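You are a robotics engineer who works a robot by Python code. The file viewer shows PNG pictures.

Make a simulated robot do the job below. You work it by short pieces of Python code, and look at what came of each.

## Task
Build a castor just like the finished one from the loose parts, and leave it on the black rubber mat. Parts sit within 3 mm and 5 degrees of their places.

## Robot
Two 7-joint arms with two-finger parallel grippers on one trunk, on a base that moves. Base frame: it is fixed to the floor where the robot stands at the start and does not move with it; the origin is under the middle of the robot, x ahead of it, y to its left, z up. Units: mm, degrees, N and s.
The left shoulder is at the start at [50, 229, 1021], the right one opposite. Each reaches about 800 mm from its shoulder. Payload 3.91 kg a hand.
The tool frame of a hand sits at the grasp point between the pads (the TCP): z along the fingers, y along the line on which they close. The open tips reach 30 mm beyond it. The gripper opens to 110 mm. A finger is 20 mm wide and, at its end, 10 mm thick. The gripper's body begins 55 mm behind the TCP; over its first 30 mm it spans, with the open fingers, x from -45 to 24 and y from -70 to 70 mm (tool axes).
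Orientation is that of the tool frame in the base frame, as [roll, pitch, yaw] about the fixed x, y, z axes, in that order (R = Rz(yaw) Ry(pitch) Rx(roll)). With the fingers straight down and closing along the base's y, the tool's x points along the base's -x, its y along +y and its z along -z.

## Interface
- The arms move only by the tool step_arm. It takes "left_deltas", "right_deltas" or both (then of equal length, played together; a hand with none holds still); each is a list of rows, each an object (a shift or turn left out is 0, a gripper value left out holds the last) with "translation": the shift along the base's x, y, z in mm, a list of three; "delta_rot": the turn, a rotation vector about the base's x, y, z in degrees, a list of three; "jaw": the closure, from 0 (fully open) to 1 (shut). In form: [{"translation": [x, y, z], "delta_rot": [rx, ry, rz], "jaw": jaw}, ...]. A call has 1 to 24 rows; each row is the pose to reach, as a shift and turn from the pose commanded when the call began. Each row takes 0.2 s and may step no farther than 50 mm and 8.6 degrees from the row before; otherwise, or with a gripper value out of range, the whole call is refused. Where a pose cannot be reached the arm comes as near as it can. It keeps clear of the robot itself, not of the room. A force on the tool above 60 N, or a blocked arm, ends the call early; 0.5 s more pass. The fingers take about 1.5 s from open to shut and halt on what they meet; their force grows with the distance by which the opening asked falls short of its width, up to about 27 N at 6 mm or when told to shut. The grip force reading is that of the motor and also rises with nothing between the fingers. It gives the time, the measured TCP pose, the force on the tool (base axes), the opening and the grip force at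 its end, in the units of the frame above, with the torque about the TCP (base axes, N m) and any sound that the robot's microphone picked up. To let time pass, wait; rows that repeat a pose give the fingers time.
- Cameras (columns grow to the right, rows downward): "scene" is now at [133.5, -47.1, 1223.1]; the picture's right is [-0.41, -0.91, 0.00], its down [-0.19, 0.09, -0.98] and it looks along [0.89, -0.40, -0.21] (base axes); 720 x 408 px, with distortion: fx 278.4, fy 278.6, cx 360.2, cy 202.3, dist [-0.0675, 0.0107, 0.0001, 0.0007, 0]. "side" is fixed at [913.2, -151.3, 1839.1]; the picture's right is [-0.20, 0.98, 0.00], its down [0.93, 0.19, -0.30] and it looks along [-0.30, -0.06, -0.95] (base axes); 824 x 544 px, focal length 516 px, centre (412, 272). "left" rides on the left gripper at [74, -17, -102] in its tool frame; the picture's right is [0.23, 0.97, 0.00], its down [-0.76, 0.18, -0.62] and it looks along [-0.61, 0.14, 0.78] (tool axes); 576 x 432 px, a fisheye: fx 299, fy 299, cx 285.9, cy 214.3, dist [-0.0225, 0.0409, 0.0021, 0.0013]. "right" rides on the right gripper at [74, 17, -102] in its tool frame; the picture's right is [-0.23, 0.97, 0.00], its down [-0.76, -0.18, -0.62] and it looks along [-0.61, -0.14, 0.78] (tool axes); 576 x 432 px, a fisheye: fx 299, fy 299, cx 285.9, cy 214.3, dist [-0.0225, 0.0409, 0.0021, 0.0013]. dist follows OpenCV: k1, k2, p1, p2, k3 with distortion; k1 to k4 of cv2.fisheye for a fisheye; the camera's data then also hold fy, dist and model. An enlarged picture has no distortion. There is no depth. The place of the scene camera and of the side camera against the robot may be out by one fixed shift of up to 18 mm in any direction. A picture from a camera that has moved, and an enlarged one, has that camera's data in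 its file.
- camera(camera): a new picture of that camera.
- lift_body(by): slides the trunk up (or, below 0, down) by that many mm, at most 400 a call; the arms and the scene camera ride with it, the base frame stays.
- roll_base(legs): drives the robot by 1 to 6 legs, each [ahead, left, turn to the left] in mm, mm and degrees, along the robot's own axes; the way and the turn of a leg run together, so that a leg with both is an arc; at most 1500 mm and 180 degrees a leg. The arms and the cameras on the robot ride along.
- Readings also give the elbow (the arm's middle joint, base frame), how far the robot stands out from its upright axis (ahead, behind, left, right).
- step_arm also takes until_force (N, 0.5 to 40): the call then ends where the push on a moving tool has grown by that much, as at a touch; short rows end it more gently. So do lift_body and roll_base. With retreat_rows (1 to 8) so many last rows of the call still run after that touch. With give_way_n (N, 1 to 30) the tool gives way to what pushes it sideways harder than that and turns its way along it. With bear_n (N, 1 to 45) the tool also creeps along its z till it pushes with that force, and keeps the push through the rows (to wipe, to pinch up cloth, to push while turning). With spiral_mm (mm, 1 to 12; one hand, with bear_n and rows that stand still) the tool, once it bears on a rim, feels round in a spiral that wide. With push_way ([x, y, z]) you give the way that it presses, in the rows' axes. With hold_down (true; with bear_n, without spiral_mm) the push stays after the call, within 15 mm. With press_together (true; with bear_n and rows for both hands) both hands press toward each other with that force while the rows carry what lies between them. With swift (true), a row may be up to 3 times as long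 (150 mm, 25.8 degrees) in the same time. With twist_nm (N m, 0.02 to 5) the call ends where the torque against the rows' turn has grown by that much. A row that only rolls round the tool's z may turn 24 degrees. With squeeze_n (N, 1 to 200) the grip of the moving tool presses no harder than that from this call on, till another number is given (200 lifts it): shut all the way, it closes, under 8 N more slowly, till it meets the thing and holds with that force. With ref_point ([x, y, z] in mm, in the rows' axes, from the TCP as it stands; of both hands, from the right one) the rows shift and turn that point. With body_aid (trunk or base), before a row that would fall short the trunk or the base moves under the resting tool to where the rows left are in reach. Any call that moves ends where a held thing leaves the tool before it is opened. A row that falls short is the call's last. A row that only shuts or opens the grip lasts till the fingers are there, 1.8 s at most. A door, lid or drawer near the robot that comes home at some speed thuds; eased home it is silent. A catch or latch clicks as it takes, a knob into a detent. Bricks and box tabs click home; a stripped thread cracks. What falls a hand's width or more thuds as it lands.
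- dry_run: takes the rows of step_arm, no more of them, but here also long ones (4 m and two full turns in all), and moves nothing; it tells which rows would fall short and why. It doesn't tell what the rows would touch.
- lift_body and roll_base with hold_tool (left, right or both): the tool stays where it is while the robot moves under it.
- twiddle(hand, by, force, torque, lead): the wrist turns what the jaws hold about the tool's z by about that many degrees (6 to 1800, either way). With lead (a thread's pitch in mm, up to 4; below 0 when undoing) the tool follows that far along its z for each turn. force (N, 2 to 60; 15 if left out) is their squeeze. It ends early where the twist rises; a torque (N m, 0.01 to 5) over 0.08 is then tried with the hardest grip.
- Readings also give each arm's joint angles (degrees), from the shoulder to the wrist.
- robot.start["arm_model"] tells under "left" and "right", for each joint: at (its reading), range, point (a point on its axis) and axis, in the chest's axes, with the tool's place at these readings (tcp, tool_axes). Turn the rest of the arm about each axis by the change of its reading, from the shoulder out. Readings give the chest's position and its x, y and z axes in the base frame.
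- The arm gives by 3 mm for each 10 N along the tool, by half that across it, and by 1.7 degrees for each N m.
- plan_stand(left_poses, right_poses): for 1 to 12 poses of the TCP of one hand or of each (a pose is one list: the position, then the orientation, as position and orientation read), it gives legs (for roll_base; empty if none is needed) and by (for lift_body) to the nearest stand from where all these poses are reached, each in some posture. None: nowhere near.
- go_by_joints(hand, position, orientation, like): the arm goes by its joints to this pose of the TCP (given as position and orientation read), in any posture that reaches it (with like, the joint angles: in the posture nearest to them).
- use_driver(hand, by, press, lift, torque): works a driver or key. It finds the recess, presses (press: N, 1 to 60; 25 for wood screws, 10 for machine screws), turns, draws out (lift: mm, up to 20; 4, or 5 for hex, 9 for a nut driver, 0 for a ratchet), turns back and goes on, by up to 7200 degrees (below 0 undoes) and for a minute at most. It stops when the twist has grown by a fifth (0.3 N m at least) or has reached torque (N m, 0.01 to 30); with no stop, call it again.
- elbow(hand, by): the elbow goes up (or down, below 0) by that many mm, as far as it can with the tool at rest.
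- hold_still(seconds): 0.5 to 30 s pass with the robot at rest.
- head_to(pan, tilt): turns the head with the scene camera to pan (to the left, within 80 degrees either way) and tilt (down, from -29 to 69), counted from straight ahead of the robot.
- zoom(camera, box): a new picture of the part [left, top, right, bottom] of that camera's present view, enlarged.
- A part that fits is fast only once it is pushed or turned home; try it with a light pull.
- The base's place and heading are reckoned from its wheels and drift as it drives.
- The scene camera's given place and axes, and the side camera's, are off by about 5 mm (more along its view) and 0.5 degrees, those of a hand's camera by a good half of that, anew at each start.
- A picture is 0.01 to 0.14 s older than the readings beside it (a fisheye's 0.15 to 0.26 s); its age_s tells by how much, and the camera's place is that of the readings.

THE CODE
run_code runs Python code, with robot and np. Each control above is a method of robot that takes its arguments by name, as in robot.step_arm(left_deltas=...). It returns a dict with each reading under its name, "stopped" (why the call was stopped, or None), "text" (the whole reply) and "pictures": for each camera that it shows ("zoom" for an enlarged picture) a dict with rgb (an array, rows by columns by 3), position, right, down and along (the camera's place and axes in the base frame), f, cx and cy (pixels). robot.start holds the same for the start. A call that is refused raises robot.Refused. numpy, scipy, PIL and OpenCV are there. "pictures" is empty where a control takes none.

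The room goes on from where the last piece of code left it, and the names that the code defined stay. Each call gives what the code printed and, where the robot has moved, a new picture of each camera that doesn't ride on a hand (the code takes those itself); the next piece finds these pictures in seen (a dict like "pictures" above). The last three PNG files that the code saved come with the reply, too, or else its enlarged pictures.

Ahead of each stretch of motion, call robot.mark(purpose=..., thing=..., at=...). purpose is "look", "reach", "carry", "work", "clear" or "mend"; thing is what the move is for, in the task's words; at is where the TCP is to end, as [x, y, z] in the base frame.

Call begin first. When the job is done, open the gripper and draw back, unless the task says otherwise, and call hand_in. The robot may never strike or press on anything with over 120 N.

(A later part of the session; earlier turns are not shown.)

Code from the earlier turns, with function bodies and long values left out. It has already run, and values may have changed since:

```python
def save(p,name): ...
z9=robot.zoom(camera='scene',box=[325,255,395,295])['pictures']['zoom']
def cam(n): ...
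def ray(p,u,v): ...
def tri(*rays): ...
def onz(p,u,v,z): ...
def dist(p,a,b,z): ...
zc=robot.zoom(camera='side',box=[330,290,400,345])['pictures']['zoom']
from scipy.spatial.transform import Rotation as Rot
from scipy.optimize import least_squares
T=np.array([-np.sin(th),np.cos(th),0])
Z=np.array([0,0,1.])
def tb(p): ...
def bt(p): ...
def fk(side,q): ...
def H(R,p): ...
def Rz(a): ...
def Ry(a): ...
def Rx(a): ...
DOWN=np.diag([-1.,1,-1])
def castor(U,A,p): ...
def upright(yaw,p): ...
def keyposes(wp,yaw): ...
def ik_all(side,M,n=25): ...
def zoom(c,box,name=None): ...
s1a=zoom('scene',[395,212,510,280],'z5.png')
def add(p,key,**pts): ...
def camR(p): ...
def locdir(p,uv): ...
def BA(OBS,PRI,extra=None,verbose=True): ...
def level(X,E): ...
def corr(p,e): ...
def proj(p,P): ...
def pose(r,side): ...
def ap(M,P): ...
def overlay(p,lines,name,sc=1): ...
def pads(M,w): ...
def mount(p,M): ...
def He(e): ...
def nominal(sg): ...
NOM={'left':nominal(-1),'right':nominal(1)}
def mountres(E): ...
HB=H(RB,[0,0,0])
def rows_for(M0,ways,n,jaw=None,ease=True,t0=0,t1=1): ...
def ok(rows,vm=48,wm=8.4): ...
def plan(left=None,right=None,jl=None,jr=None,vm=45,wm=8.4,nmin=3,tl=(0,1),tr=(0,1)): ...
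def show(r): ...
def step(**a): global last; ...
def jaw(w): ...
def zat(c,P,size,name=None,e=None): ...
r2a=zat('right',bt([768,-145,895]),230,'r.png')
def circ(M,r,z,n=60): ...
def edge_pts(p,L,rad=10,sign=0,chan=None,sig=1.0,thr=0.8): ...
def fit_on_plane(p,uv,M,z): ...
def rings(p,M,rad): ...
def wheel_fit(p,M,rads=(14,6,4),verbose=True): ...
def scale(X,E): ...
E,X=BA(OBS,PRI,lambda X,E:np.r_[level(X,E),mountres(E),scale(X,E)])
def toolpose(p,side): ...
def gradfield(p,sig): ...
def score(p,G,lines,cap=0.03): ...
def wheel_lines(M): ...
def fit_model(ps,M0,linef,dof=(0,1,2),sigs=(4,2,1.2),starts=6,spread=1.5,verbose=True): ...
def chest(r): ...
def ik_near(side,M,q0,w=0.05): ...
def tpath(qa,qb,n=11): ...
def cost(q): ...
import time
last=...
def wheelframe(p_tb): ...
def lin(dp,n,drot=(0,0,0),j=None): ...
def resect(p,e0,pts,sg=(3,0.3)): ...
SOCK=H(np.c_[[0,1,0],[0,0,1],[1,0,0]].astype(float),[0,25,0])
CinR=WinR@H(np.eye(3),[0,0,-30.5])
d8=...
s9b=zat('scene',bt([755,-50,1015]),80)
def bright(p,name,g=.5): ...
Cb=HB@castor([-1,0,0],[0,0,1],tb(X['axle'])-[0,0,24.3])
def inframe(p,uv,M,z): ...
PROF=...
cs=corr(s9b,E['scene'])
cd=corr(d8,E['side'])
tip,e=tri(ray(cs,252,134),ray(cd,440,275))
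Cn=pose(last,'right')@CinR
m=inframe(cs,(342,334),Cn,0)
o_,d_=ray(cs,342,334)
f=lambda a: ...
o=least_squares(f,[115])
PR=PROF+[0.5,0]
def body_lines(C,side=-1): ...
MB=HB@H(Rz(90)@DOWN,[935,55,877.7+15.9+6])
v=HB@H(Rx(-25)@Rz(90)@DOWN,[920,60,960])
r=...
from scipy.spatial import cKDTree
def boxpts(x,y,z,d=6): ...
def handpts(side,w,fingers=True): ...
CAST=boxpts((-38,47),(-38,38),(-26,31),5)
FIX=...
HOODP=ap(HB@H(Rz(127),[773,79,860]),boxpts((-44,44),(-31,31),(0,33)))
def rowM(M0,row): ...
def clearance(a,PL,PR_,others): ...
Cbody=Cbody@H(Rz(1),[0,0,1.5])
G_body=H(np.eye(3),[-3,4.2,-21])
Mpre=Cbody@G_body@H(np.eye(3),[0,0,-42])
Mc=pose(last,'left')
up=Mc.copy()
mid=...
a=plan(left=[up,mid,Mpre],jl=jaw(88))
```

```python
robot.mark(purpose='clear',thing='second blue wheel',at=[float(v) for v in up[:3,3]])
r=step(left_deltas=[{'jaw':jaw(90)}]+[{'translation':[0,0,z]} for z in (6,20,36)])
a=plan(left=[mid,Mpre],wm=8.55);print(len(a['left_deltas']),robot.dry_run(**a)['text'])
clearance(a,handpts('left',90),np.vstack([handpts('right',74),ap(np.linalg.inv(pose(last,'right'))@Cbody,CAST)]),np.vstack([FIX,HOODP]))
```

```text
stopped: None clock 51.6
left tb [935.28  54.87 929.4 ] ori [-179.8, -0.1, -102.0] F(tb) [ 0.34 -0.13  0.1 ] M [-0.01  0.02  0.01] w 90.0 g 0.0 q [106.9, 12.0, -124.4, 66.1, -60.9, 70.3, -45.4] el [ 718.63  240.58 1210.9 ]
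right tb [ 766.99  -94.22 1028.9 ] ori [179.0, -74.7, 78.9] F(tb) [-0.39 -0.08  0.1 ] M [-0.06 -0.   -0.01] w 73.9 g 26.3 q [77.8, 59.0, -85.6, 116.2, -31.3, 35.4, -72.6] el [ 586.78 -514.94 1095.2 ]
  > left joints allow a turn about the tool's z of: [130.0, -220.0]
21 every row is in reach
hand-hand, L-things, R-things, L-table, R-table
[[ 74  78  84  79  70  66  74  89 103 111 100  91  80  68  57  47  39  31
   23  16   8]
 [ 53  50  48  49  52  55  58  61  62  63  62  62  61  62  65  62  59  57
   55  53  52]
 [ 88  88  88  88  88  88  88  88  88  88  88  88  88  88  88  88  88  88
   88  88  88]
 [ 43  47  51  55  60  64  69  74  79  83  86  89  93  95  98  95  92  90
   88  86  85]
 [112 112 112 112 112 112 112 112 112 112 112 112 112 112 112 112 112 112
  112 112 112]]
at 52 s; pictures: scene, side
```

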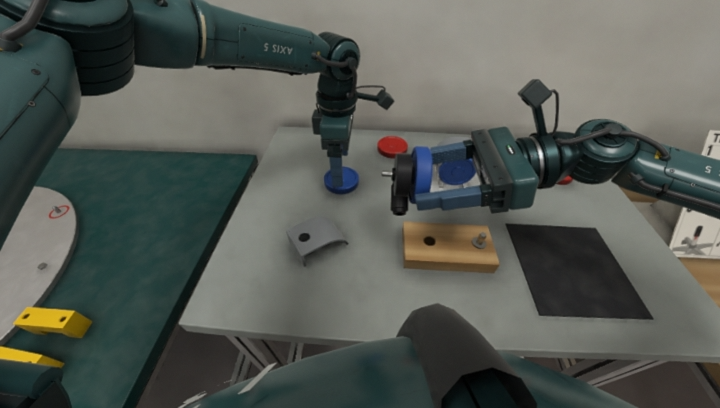

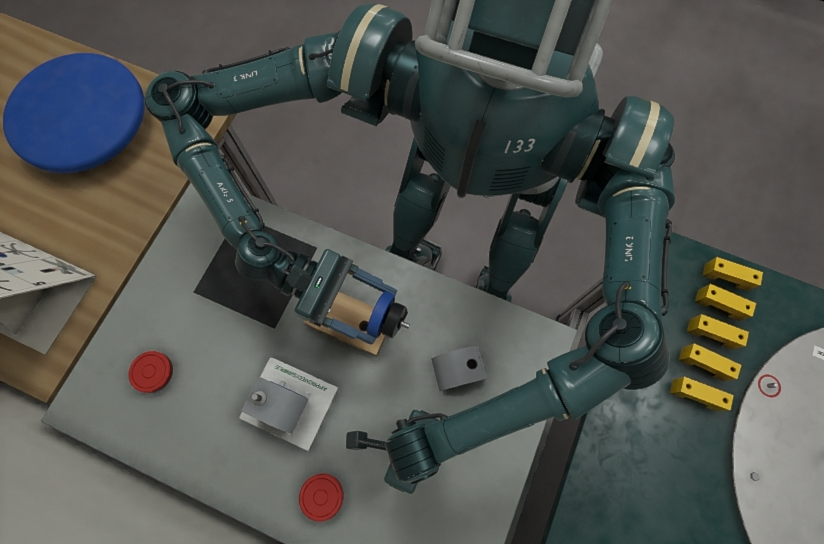

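```python
robot.mark(purpose='reach',thing='castor body',at=[float(v) for v in (Cbody@G_body)[:3,3]])
r=step(**a);time.sleep(.7)
l10=zat('left',ap(Cbody,[8,3,0]),200)
cl=corr(l10,E['left'])
bright(l10,'z1.png',.6)
def body_lines(C,side=-1):
    return [ap(C,np.c_[PR,np.full(len(PR),9*side)]),circ(C,3,26*side),circ(C@SOCK,12,40.5),circ(C@SOCK,8.75,46),circ(C,8.7,12*side)]
overlay(cl,body_lines(Cbody),'z2.png',2)
```

```text
stopped: None clock 56.2
left tb [ 772.62   14.99 1023.9 ] ori [-90.4, 25.7, 168.0] F(tb) [0.1  0.02 0.3 ] M [-0.05  0.02  0.02] w 90.0 g 0.0 q [24.8, 34.7, -25.4, 114.0, -64.0, 55.9, -172.7] el [549.66 364.72 903.4 ]
right tb [ 767.09  -94.2  1029.  ] ori [179.0, -74.7, 78.9] F(tb) [ 0.29  0.57 -0.1 ] M [-0.01 -0.01 -0.01] w 73.9 g 26.7 q [77.7, 59.0, -85.6, 116.2, -31.3, 35.4, -72.7] el [ 584.17 -516.11 1094.6 ]
  > left joints allow a turn about the tool's z of: [0.0, -360.0]
at 56 s; pictures: scene, side, z1.png, z2.png
```

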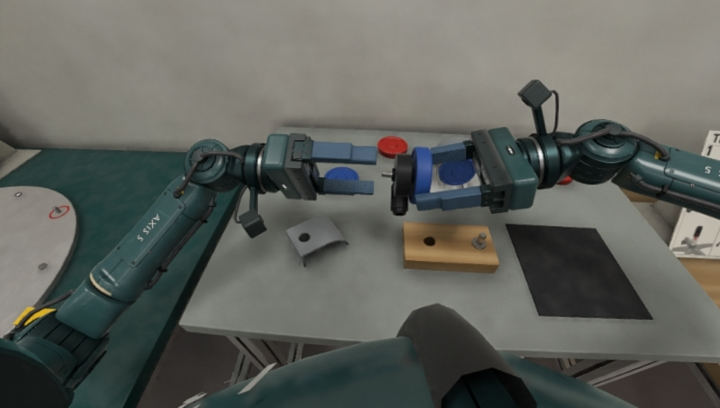

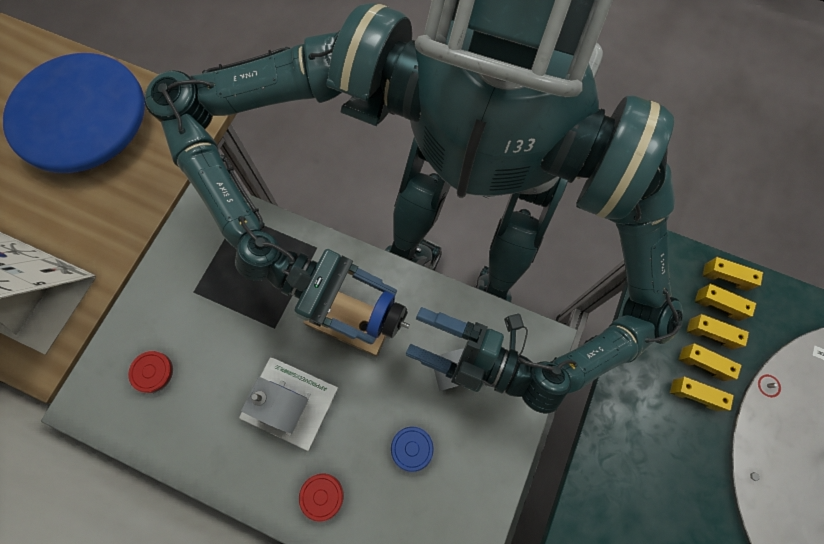

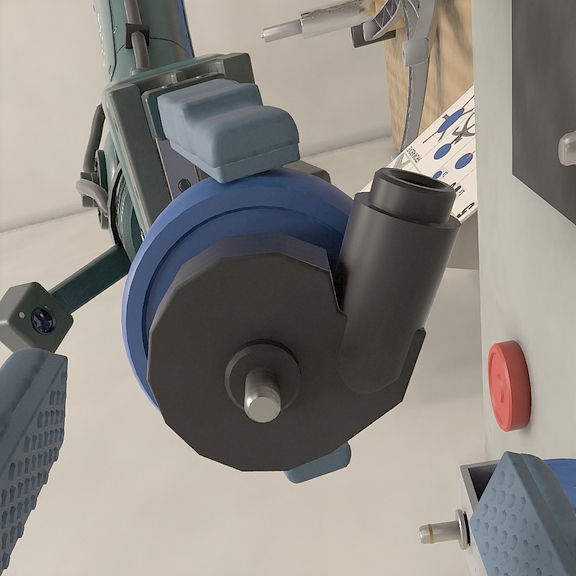

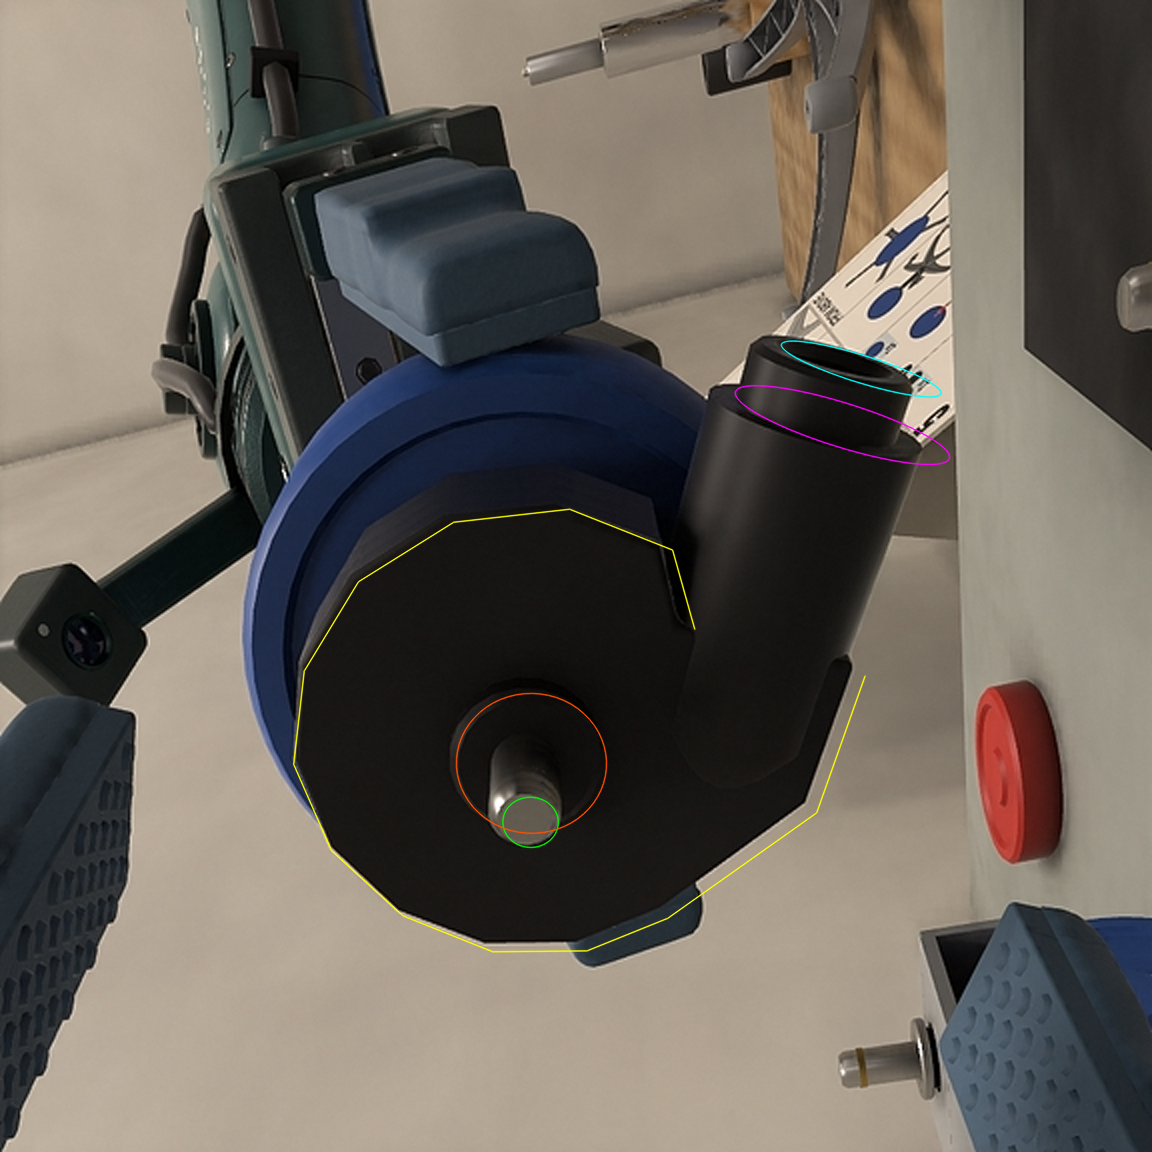

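```python
ang=np.radians([130,155,180,205,230,255,280,305,330,355,380])
PR=np.vstack([[[17.7,35],[0,35]],np.c_[27.9*np.cos(ang),27.9*np.sin(ang)]])
FLIP=H(np.diag([1.,-1,-1]),[0,0,0])
def seg(a,b,n=8): return np.linspace(a,b,n+2)[1:-1]
def arc(M,r,z,a0,a1,n=25):
    t=np.radians(np.linspace(a0,a1,n));return ap(M,np.c_[r*np.cos(t),r*np.sin(t),z+0*t])
def pnp(p,M0,pts,sg=(10,1.0),dofw=None):
    w=np.array([sg[0]]*3+[sg[1]]*3) if dofw is None else np.array(dofw,float)
    R_=[ray(q[2] if len(q)>2 else p,*q[1]) for q in pts]
    def f(e):
        M=M0@He(e);return np.r_[np.concatenate([np.cross(ap(M,q[0])-o,d) for q,(o,d) in zip(pts,R_)])/.2,e/w]
    o=least_squares(f,np.zeros(6));print('   pnp',o.x,'res',np.linalg.norm(o.fun[:-6].reshape(-1,3),axis=1)*.2);return M0@He(o.x)
uvs=[(425,329),(403,401),None,(284,471),(243,471),(198,453),(164,420),(147,379),(152,332),(179,288),(226,258),(283,252),(329,272)]
pts=[([*P,-9],uv) for P,uv in zip(PR,uvs) if uv]+[([0,0,-26],(263,408)),([46,25,0],(415,179))]
C10=pnp(cl,Cbody,pts,dofw=[10,10,10,.7,.7,5])
def body_edges(C):
    L=[ap(C,seg([*PR[i],-9],[*PR[i+1],-9])) for i in range(len(PR)-1)]
    Wi=C@H(np.eye(3),[0,0,12.5])@FLIP
    return L+[circ(C,3,-26,16),arc(Wi,31,0,-15,70),arc(Wi,29,-1.8,-15,70),arc(Wi,35.5,0,-20,80),arc(C@SOCK,12,40.5,170,370,16),circ(C@SOCK,8,46,16)]
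C10b=fit_model([cl],C10,body_edges,dof=(0,1,2,5),sigs=(2,1.5,1),starts=4,spread=.7)
overlay(cl,body_edges(C10b),'z2.png',2)
T10=toolpose(l10,'left')
for C in (C10,C10b):
    D=np.linalg.inv(C)@T10;print(D[:3,3],Rot.from_matrix(D[:3,:3]).as_rotvec(degrees=True))
```

```text
pnp [-1.26 -0.54  4.33  1.41 -0.74 -0.69] res [0.61 0.6  0.86 0.5  0.31 0.69 0.16 0.34 0.42 0.58 0.92 0.27 0.67 1.06]
    [(np.float64(-157.4), array([ 0.93, -0.02, -1.7 ,  0.61])), (np.float64(-157.4), array([ 0.93, -0.02, -1.7 ,  0.61])), (np.float64(-157.4), array([ 0.93, -0.02, -1.68,  0.61]))]
[ -2.74   3.88 -68.25] [-1.53  0.65  0.69]
[ -3.63   3.95 -66.55] [-1.52  0.66  0.08]
at 56 s; pictures: z2.png
```

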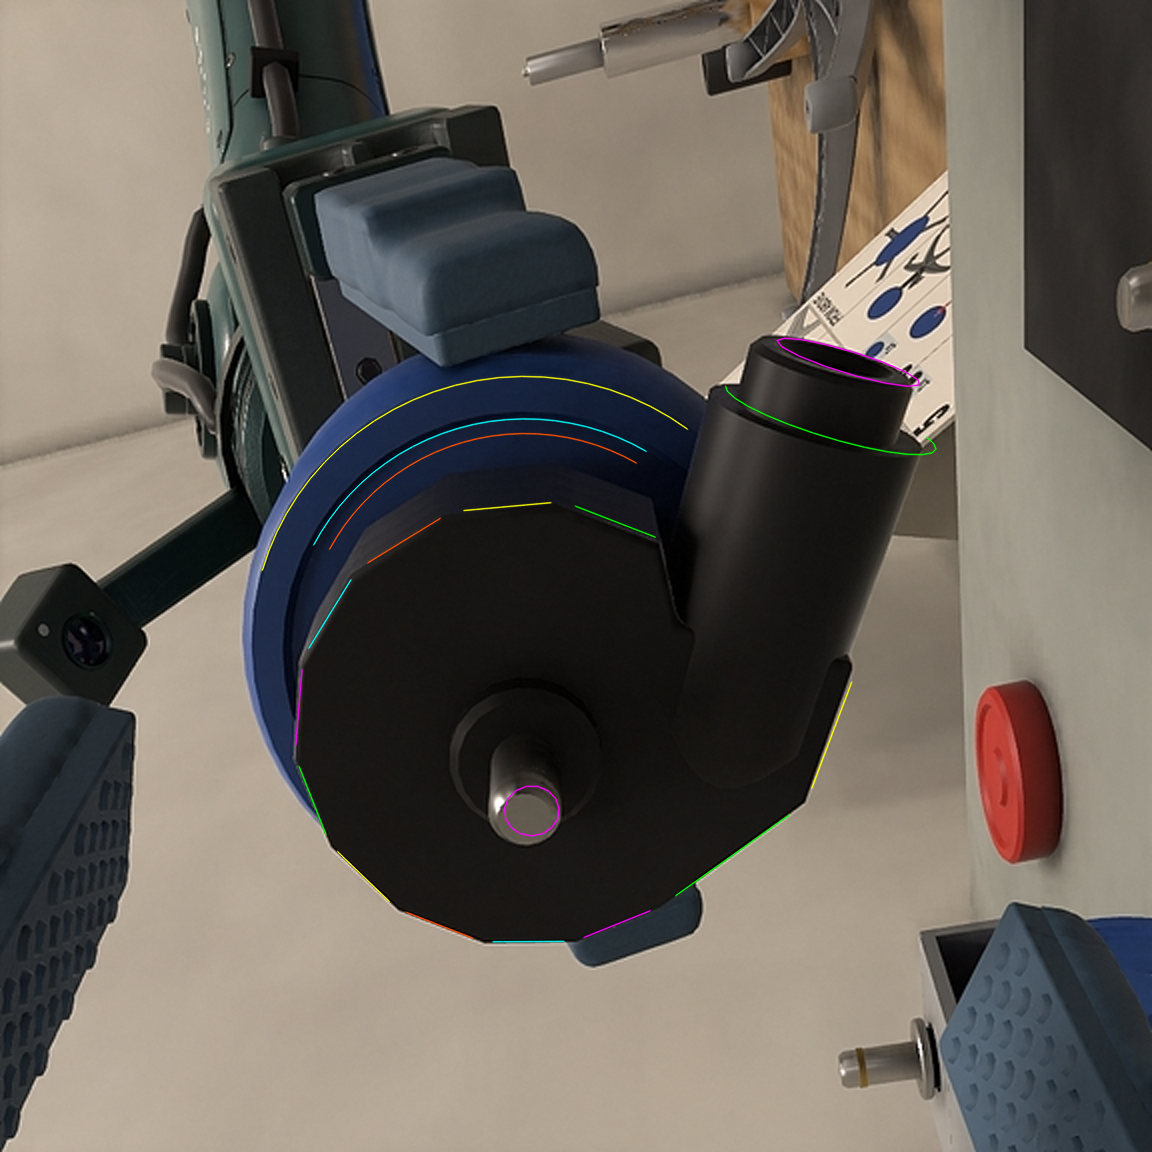

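```python
def bodypts(q):
    r,h,Ff,Ut,Fs,Um,Ap=q[:7];d={'ct':[Ut,Ff],'c':[0,Ff]}
    for a_ in range(130,381,25): d[a_]=[r*np.cos(np.radians(a_)),r*np.sin(np.radians(a_))]
    return d
views=[(corr(zc,E['side']),1,dict(zip(['ct','c']+list(range(130,381,25))+['pin'],[(274,177),(231,260),(254,378),(281,432),(333,472),(400,485),(467,471),(520,432),(547,375),(550,310),(525,250),(477,206),(416,189),(397,317)]))),
 (corr(s1a,E['scene']),1,{'pin':(235.5,85.5),'mouth':(337,287),'c':(357,130),'ct':(367,182),180:(217,51),205:(176,56),230:(144,76),255:(127,104),280:(127,139),305:(147,174),330:(183,199),355:(228,210),380:(273,206)}),
 (corr(r2a,E['right']),1,{'pin':(417,316.5),'mouth':(299,143),280:(488,255),255:(488,291),230:(475,325),205:(452,349),180:(422,363),155:(391,364),'c':(312,316)}),
 (corr(z9,E['scene0']),1,{'pin':(211,47),'mouth':(349,217)}),
 (cl,-1,{k:v for k,v in zip(['ct','c']+list(range(130,381,25))+['pin','mouth'],uvs+[(263,408),(415,179)]) if v})]
def f(x):
    q=x[:7];d=bodypts(q);out=[]
    for i,(p,sd,ob) in enumerate(views):
        M=(Cb@He(np.r_[x[7+3*i:10+3*i],0,0,x[19]])) if sd>0 else Cbody@He(x[20:26])
        for k,uv in ob.items():
            P=[0,0,sd*q[6]] if k=='pin' else [q[5],q[4],0] if k=='mouth' else [*d[k],sd*q[1]]
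            o,dd=ray(p,*uv);out+=list(np.cross(ap(M,P)-o,dd)/.2)
    return np.r_[out,x[7:19]/1.0,x[23:25]/.7]
o=least_squares(f,np.r_[27.9,9,35,17.7,25,46,26,np.zeros(19)]);print(o.x[:7],o.x[7:],np.sqrt(np.mean(o.fun**2))*.2)
C10=Cbody@He(o.x[20:26]);BQ=o.x[:7]
D=np.linalg.inv(C10)@T10;print(D[:3,3],Rot.from_matrix(D[:3,:3]).as_rotvec(degrees=True))
PR=np.array(list(bodypts(BQ).values()));SOCK[1,3]=BQ[4]
def body_edges(C):
    L=[ap(C,seg([*PR[i],-BQ[1]],[*PR[i+1],-BQ[1]])) for i in range(len(PR)-1)]
    Wi=C@H(np.eye(3),[0,0,12.5])@FLIP
    return L+[circ(C,3,-BQ[6],16),arc(Wi,31,0,-15,70),arc(Wi,29,-1.8,-15,70),arc(Wi,35.5,0,-20,80),arc(C@SOCK,12,BQ[5]-6,170,370,16),circ(C@SOCK,8,BQ[5],16)]
overlay(cl,body_edges(C10),'z2.png',2)
```

```text
[27.86  5.75 35.15 17.53 23.8  46.5  23.83] [ 0.02  0.67  0.49 -0.11  0.82 -0.01 -0.43  0.99 -0.98  0.45  0.14  0.67
 -0.2  -1.26 -0.44  1.2   1.23 -1.1  -0.64] 0.336835366938663
[ -3.11   4.07 -65.08] [-1.35  1.01  0.65]
at 56 s; pictures: z2.png
```

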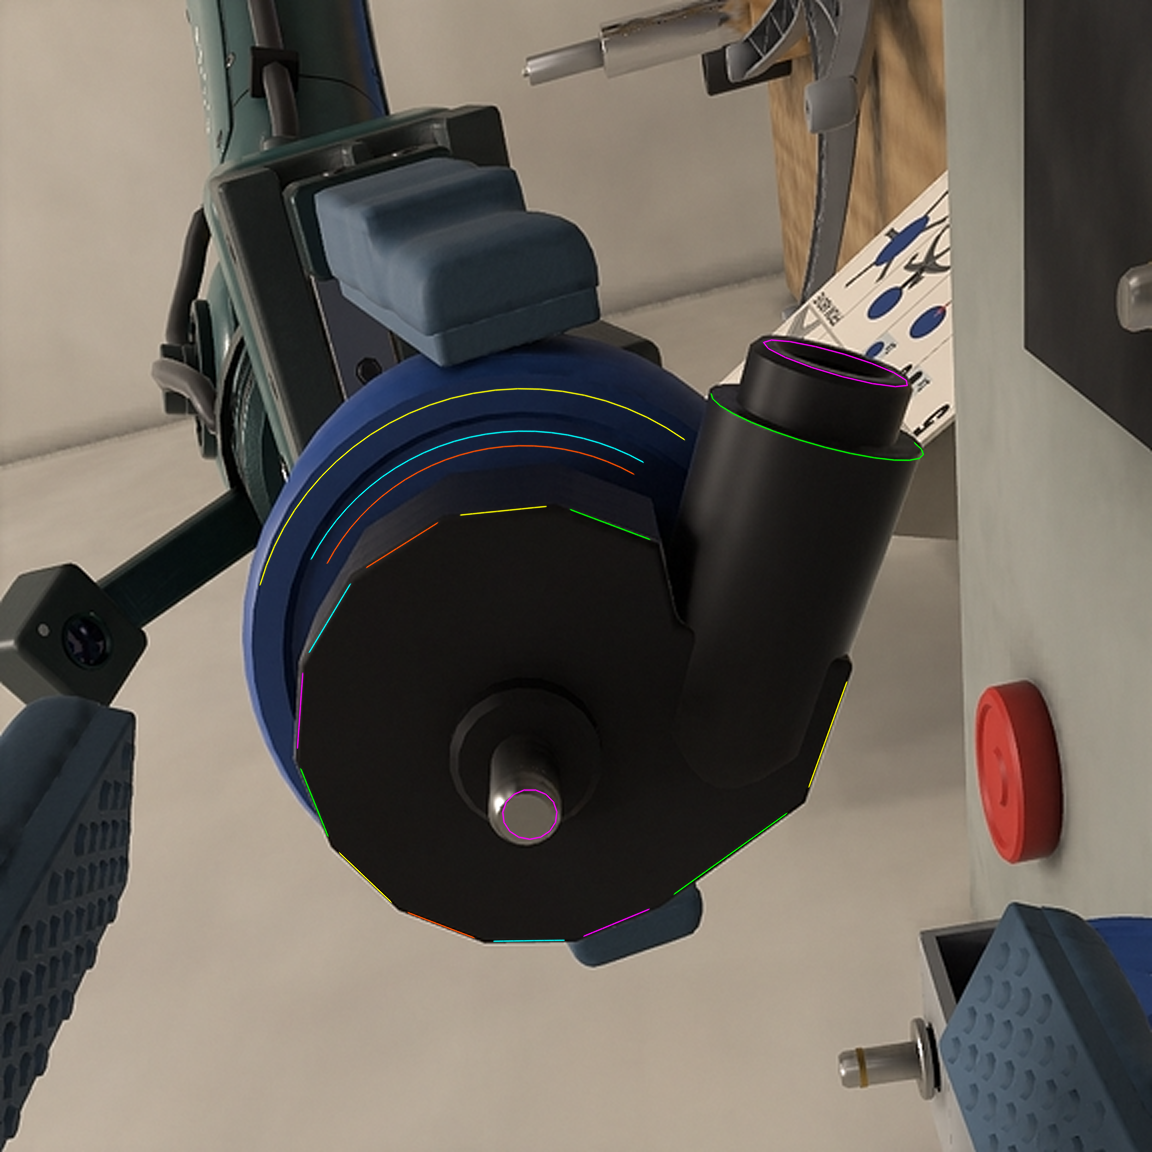

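```python
s10=zat('scene',bt([765,-35,1025]),80,'z1.png');cs=corr(s10,E['scene'])
overlay(cs,pads(pose(last,'left'),90)+[circ(Cbody,27.9,9),circ(Cbody,27.9,-9),circ(Cbody,35.5,12.5)],'z1.png',2)
for i,(p,sd,ob) in enumerate(views):
    n0=sum(len(v[2]) for v in views[:i]);print(list(ob),np.linalg.norm(o.fun[3*n0:3*(n0+len(ob))].reshape(-1,3),axis=1)*.2)
```

```text
['ct', 'c', 130, 155, 180, 205, 230, 255, 280, 305, 330, 355, 380, 'pin'] [0.59 0.39 0.28 0.98 0.82 0.36 0.23 0.58 0.67 0.53 0.22 0.2  0.19 0.69]
['pin', 'mouth', 'c', 'ct', 180, 205, 230, 255, 280, 305, 330, 355, 380] [0.9  0.51 1.4  1.22 0.55 0.36 0.6  0.55 0.79 1.15 0.75 0.31 0.52]
['pin', 'mouth', 280, 255, 230, 205, 180, 155, 'c'] [0.97 0.07 0.2  0.51 0.29 0.1  0.24 0.19 0.38]
['pin', 'mouth'] [0.4 0.4]
['ct', 'c', 155, 180, 205, 230, 255, 280, 305, 330, 355, 380, 'pin', 'mouth'] [0.8  0.46 0.82 0.51 0.29 0.65 0.21 0.38 0.42 0.54 0.91 0.26 0.4  0.66]
at 56 s; pictures: z1.png
```

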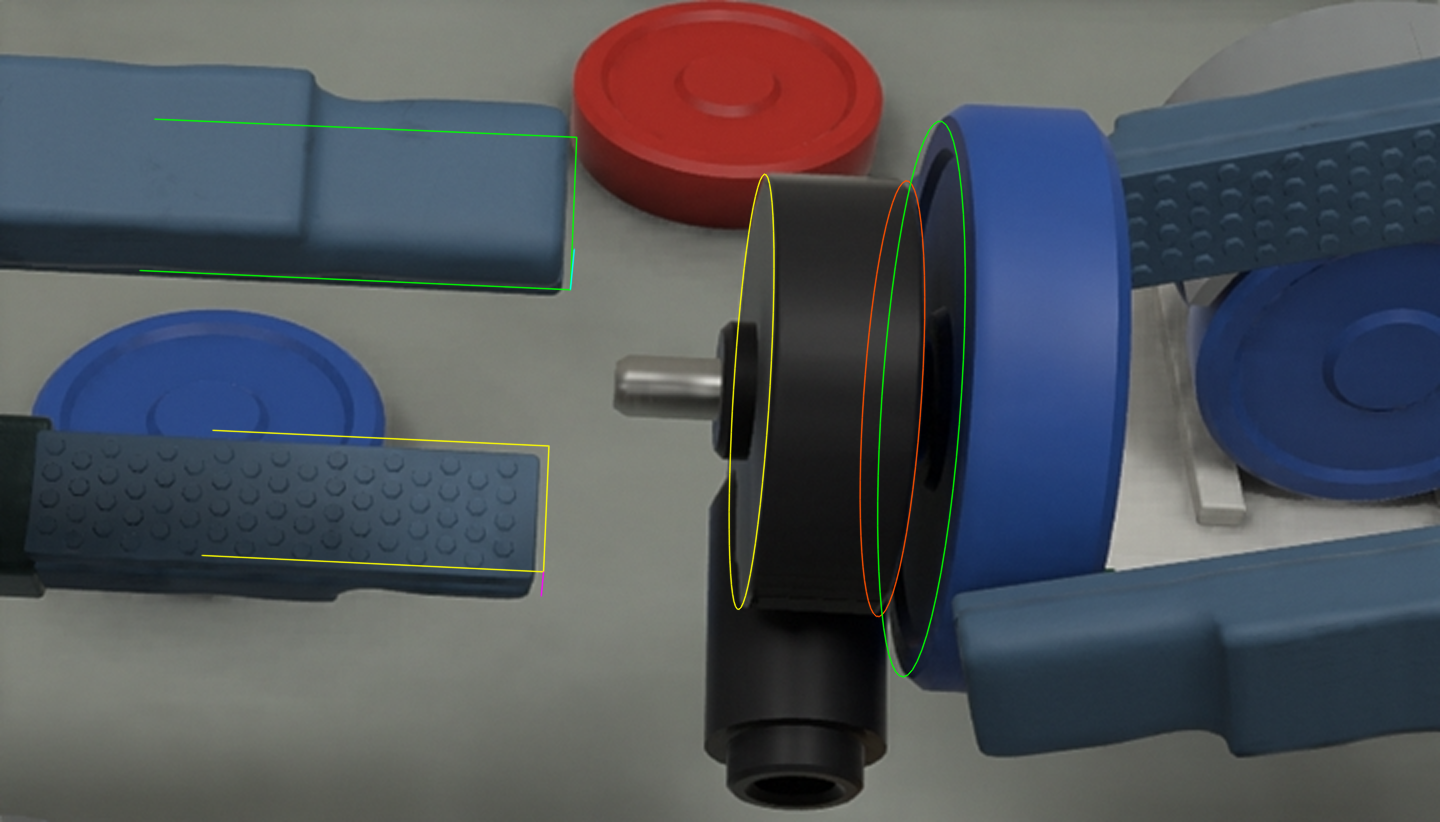

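```python
dp=Cbody[:3,:3]@np.array([0.3,0,44])
rows=lin(dp,6,j=jaw(84));d=robot.dry_run(left_deltas=rows)['text'];print(d)
if d.startswith('every'):
    r=step(left_deltas=rows)
    if not r['stopped'] and np.linalg.norm(r['left_force'])<3:
        r=step(left_deltas=[{'jaw':1}]);time.sleep(.6)
    l11=zat('left',ap(Cbody,[10,3,0]),270);bright(l11,'z1.png',.6)
    s11=zat('scene',bt([765,-35,1025]),80,'z2.png')
```

```text
every row is in reach
stopped: None clock 57.8
left tb [ 770.5   -29.96 1024.6 ] ori [-90.3, 25.7, 167.9] F(tb) [-1.48  0.71  0.4 ] M [ 0.03  0.04 -0.01] w 84.1 g 0.2 q [28.1, 29.9, -31.7, 113.8, -70.7, 51.4, -169.0] el [568.78 342.33 896.7 ]
right tb [ 767.09  -94.2  1028.9 ] ori [179.0, -74.7, 78.9] F(tb) [-0.39 -0.08 -0.6 ] M [-0.01  0.01  0.  ] w 73.9 g 26.4 q [77.7, 59.0, -85.6, 116.2, -31.3, 35.4, -72.7] el [ 585.96 -516.85 1096.2 ]
  > left joints allow a turn about the tool's z of: [0.0, -360.0]
stopped: None clock 59.0
left tb [ 769.42  -30.19 1023.8 ] ori [-90.4, 25.7, 167.6] F(tb) [-1.99  0.7   2.2 ] M [-0.07 -0.05 -0.02] w 62.1 g 27.1 q [28.3, 29.9, -31.7, 113.8, -70.6, 51.6, -168.9] el [566.88 343.56 899.2 ]
right tb [ 768.5  -94.1 1029.1] ori [179.3, -74.7, 78.6] F(tb) [ 1.41  1.53 -3.2 ] M [-0.06 -0.   -0.08] w 73.9 g 26.4 q [77.8, 59.0, -85.7, 116.2, -31.5, 35.2, -72.5] el [ 586.55 -518.67 1098.4 ]
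  > left_mean force: [-1.16, -0.2, 1.47]
  > right_mean force: [1.5, 0.31, -2.08]
  > left joints allow a turn about the tool's z of: [0.0, -360.0]
at 59 s; pictures: scene, side, z1.png, z2.png
```

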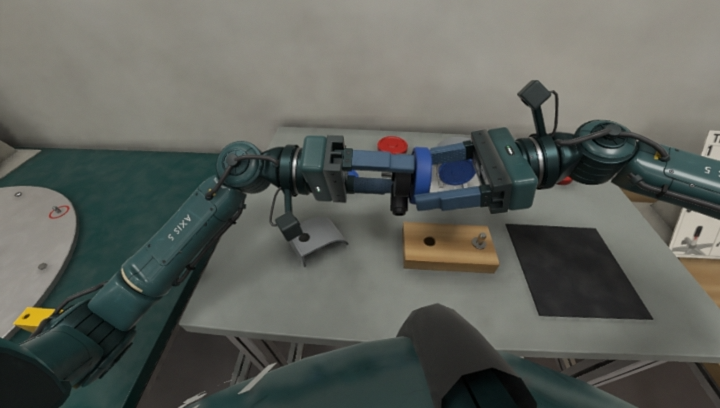

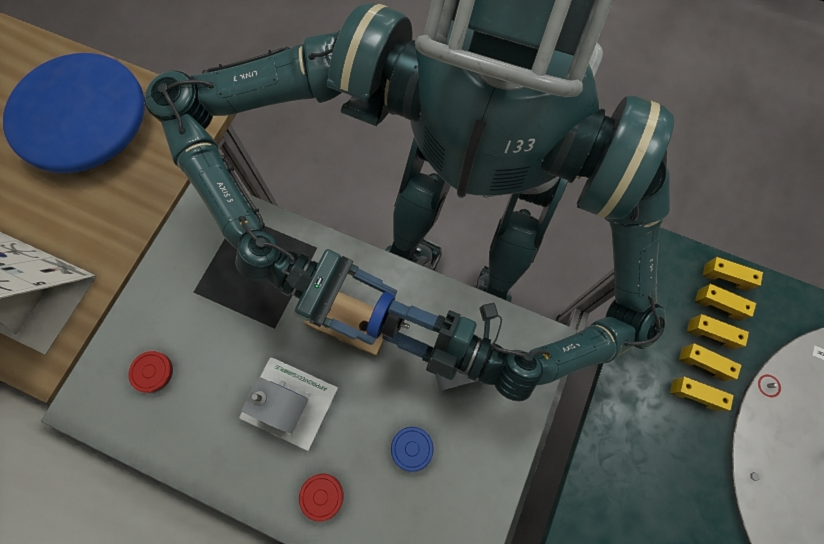

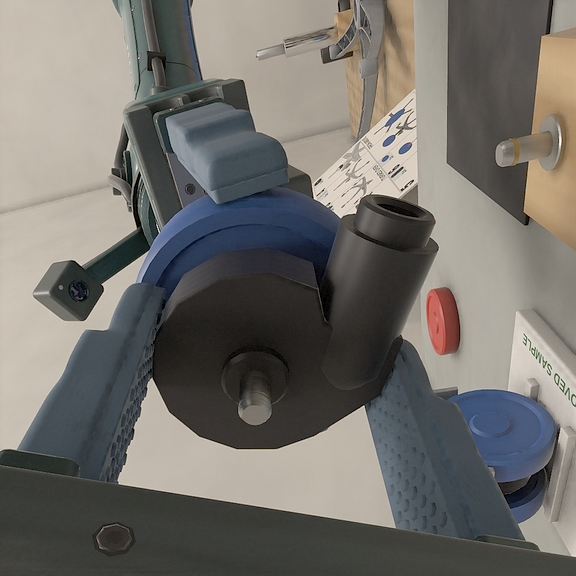

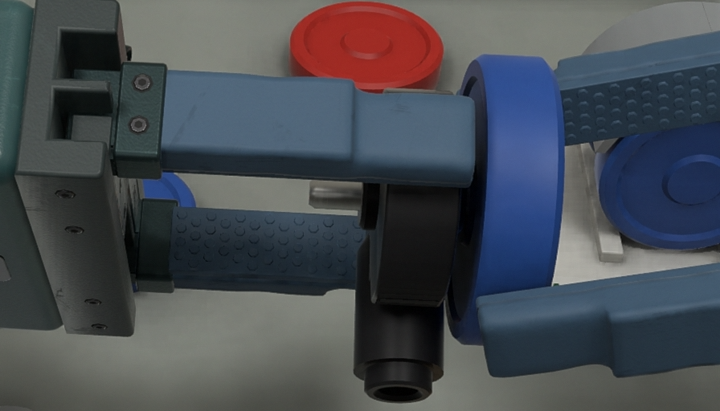

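```python
BQ=np.array([28,9,35,17.6,24,46.5,26.5]);PR=np.array(list(bodypts(BQ).values()));SOCK[1,3]=24
cl=corr(l11,E['left']);T11=toolpose(l11,'left')
def body_edges(C):
    L=[ap(C,seg([*PR[i],-BQ[1]],[*PR[i+1],-BQ[1]])) for i in range(1,len(PR)-1)]
    Wi=C@H(np.eye(3),[0,0,13.2])@FLIP
    return L+[circ(C,3,-BQ[6],24),arc(Wi,31,0,-15,60),arc(Wi,29,-1.8,-15,60),arc(Wi,35.5,0,-20,70),arc(C@SOCK,12,BQ[5]-6,170,370,24),circ(C@SOCK,8,BQ[5],24)]
C11=fit_model([cl],T11@np.linalg.inv(G_body),body_edges,dof=(0,1,2,3,4,5),sigs=(3,1.8,1),starts=6,spread=.8)
D=np.linalg.inv(C11)@T11;print(D[:3,3],Rot.from_matrix(D[:3,:3]).as_rotvec(degrees=True))
def hood_lines(Hm):
    t=np.radians(np.linspace(0,-75.5,12));prof=np.vstack([[[10.5,43.8],[43.5,43.8]],np.c_[43.5*np.cos(t),43.5*np.sin(t)]])
    return [ap(Hm,np.c_[prof,np.full(len(prof),s*31.)]) for s in(1,-1)]
overlay(cl,body_edges(C11)+hood_lines(C11),'z1.png',2)
print('finger top edges in body frame',ap(D,[[10,s*42,z] for s in(1,-1) for z in (-10,30)]))
```

```text
[(np.float64(-176.6), array([-2.56, -0.16, -0.48,  1.07,  0.95, -0.12])), (np.float64(-176.6), array([-2.56, -0.17, -0.49,  1.14,  0.92, -0.11])), (np.float64(-175.6), array([-2.44, -0.39, -0.65,  1.04,  0.61,  0.3 ]))]
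[ -0.11   3.98 -20.6 ] [-1.07 -0.95  0.12]
finger top edges in body frame [[  9.97  45.81 -31.22]
 [  9.31  46.55   8.77]
 [ 10.14 -38.18 -29.65]
 [  9.47 -37.43  10.34]]
at 59 s; pictures: z1.png
```

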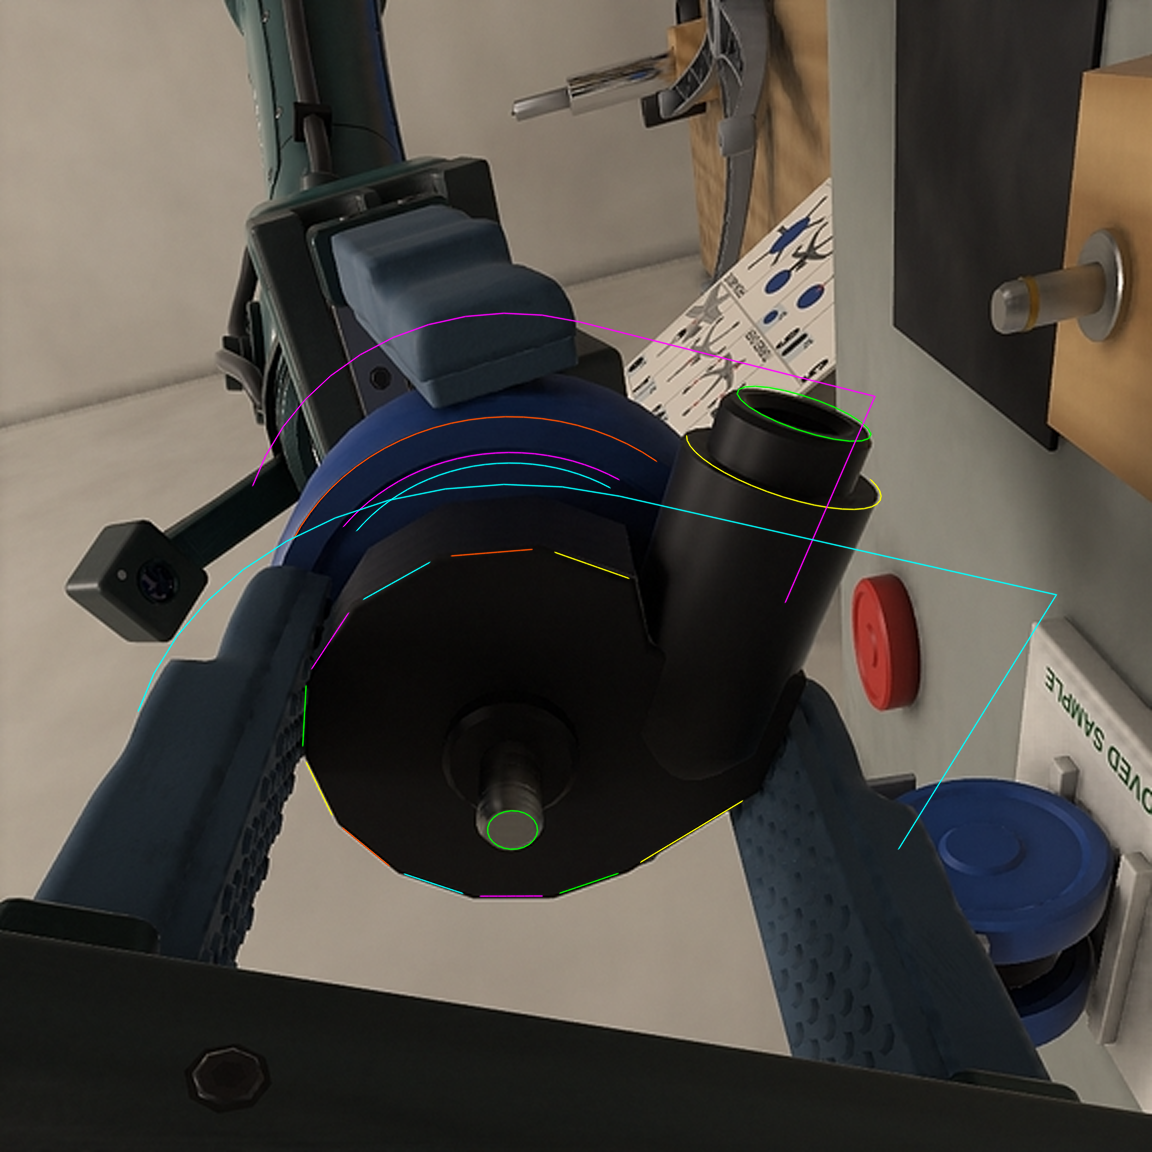

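```python
dp=C11[:3,:3]@np.array([-3.4,0,0])
robot.mark(purpose='mend',thing='grip on the castor body, 3 mm lower to clear the hood',at=[float(v) for v in np.array(last['left_position'])+dp])
r=step(left_deltas=[{'jaw':jaw(70)}]+lin(dp,2));time.sleep(.7)
def body_in_left(C0=None,starts=4):
    l=zoom('left',[160,0,430,270]);c=corr(l,E['left']);Tt=toolpose(l,'left')
    C=fit_model([c],Tt@(np.linalg.inv(G_body) if C0 is None else C0),body_edges,dof=(0,1,2,3,4,5),sigs=(3,1.8,1),starts=starts,spread=.8)
    D=np.linalg.inv(C)@Tt;print('tool in body',D[:3,3],Rot.from_matrix(D[:3,:3]).as_rotvec(degrees=True))
    overlay(c,body_edges(C),'z1.png',1);return np.linalg.inv(D)
CinL=body_in_left()
if -4.6<np.linalg.inv(CinL)[0,3]<-2.3:
    r=step(left_deltas=[{'jaw':1}]);time.sleep(.6);CinL=body_in_left()
```

```text
stopped: None clock 60.2
left tb [ 774.74  -29.25 1025.7 ] ori [-90.4, 25.7, 167.6] F(tb) [-0.68 -0.66 -0.2 ] M [ 0.01 -0.02 -0.02] w 70.2 g 0.0 q [28.8, 29.6, -31.6, 112.9, -70.3, 52.0, -169.1] el [571.26 340.31 900.7 ]
right tb [ 768.23  -94.26 1029.6 ] ori [179.2, -74.6, 78.9] F(tb) [-0.15 -0.24 -0.7 ] M [-0.02 -0.02 -0.02] w 73.9 g 27.1 q [77.7, 59.0, -85.6, 116.2, -31.3, 35.4, -72.7] el [ 585.41 -518.1  1097.9 ]
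  > left joints allow a turn about the tool's z of: [0.0, -360.0]
    [(np.float64(-175.4), array([ 0.96, -2.91, -0.31,  0.48,  0.56, -0.76])), (np.float64(-175.3), array([ 0.91, -2.94, -0.28,  0.41,  0.67, -0.72])), (np.float64(-174.3), array([ 0.79, -2.55,  0.01,  1.93,  0.62, -0.63]))]
tool in body [ -3.85   6.88 -20.79] [-0.48 -0.56  0.76]
stopped: None clock 61.2
left tb [ 773.91  -30.14 1027.  ] ori [-90.2, 25.8, 167.6] F(tb) [-1.33  0.94  1.9 ] M [-0.06  0.03 -0.09] w 61.1 g 26.5 q [28.8, 29.5, -31.5, 113.0, -70.1, 52.0, -169.1] el [573.58 339.99 899.9 ]
right tb [ 768.66  -94.37 1029.1 ] ori [179.1, -74.5, 78.8] F(tb) [ 1.93 -0.91 -4.5 ] M [-0.13 -0.03 -0.08] w 73.9 g 27.5 q [77.9, 58.9, -85.8, 116.2, -31.6, 35.3, -72.5] el [ 584.58 -515.21 1096.5 ]
  > left_mean force: [-0.8, 0.47, 1.8]
  > right_mean force: [0.91, -0.7, -2.6]
  > left joints allow a turn about the tool's z of: [0.0, -360.0]
    [(np.float64(-178.2), array([ 1.71,  0.27,  0.25,  0.8 ,  0.52, -0.9 ])), (np.float64(-178.2), array([ 1.71,  0.27,  0.31,  0.86,  0.62, -0.88])), (np.float64(-178.0), array([ 1.74,  0.2 ,  0.19,  0.9 ,  0.5 , -0.78]))]
tool in body [ -4.58   3.56 -21.34] [-0.8  -0.52  0.9 ]
at 61 s; pictures: scene, side, z1.png
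```

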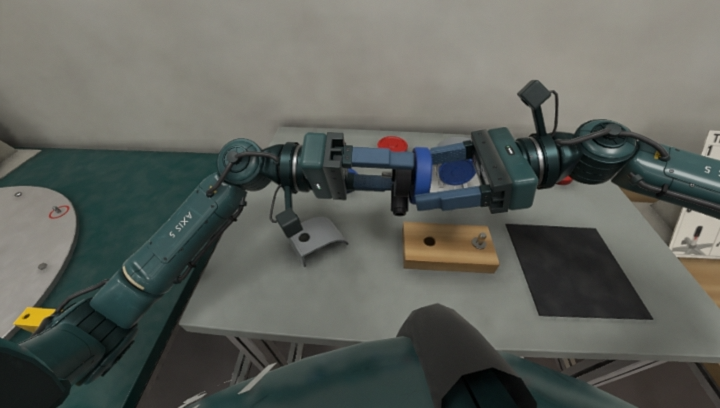

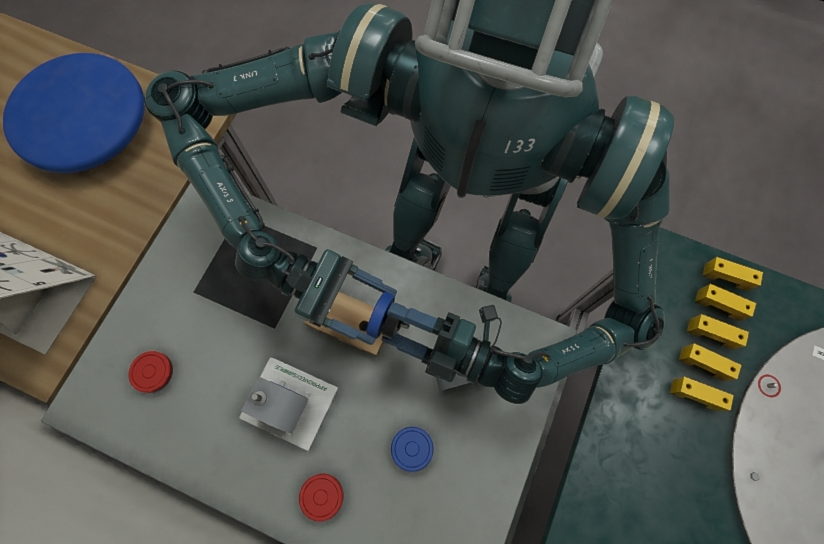

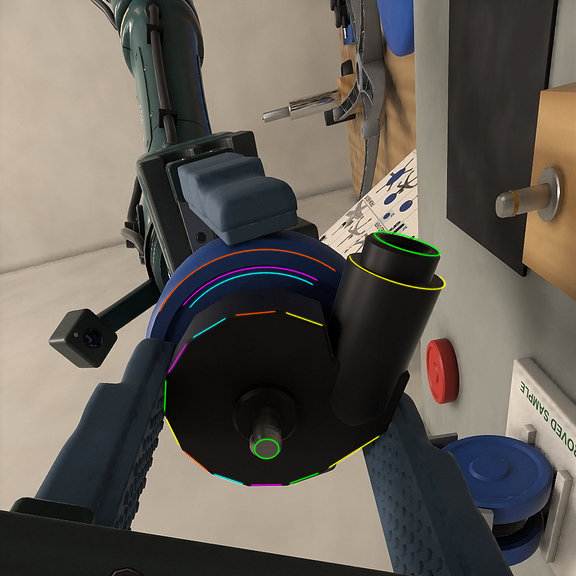

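```python
robot.mark(purpose='clear',thing='first blue wheel',at=[float(v) for v in np.array(last['right_position'])-45*T])
r=step(right_deltas=[{'jaw':jaw(88)}]+[{'translation':[float(v) for v in bt([0,-d_,0.15*d_])]} for d_ in (8,26,45)])
hF=(X['hf1']+X['hf2']-X['hr1']-X['hr2']);hF[2]=0;hF/=np.linalg.norm(hF)
Hood=H(np.c_[Z,hF,np.cross(Z,hF)],np.r_[X['hole'][:2],893]-24*hF-43.5*Z)
G_hood=H(np.c_[[0,1,0],[0,0,-1],[-1,0,0]].astype(float),[62.5,33.5,0])
MRh=Hood@H(np.eye(3),[40,0,0])@G_hood
ML1=HB@upright(90,[870,-25,1020])@np.linalg.inv(CinL)
Mc=pose(last,'right')
MR1=H(Rot.from_rotvec(.8*Rot.from_matrix(MRh[:3,:3]@Mc[:3,:3].T).as_rotvec()).as_matrix()@Mc[:3,:3],bt([735,-105,1000]))
a=plan(left=[ML1],right=[MR1]);d=robot.dry_run(**a)['text'];print(len(a['left_deltas']),d)
PLc=np.vstack([handpts('left',62),ap(CinL,CAST)])
clearance(a,PLc,handpts('right',88),np.vstack([FIX,HOODP]))
```

```text
stopped: None clock 62.7
left tb [ 774.81  -29.54 1026.5 ] ori [-90.3, 25.7, 167.8] F(tb) [1.17 0.76 0.  ] M [-0.01 -0.02  0.02] w 61.1 g 27.0 q [28.8, 29.6, -31.6, 113.0, -70.4, 51.9, -169.0] el [571.54 338.53 899.8 ]
right tb [ 767.41 -138.62 1036.1 ] ori [179.0, -74.5, 78.9] F(tb) [-0.68 -0.15 -0.6 ] M [-0.02 -0.02 -0.01] w 87.9 g 0.0 q [76.1, 65.5, -82.3, 115.3, -28.2, 42.6, -76.0] el [ 555.69 -534.49 1099.3 ]
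  > right joints allow a turn about the tool's z of: [290.0, -120.0]
22 every row is in reach
hand-hand, L-things, R-things, L-table, R-table
[[ 24  24  23  22  21  19  18  16  15  13  12  10  14  20  22  28  23  21
   24  28  32  35]
 [ 53  52  52  51  51  52  53  49  44  40  39  39  42  45  50  55  60  64
   68  71  74  77]
 [ 98  99  99 100 101 103 104 106 109 106 103  99  97  94  92  90  89  88
   88  87  87  86]
 [ 85  85  85  84  84  85  86  80  76  73  72  72  74  78  83  88  93  97
  101 104 106 108]
 [147 147 147 148 148 145 141 137 132 128 124 120 117 114 112 110 108 107
  106 106 105 105]]
at 63 s; pictures: scene, side
```

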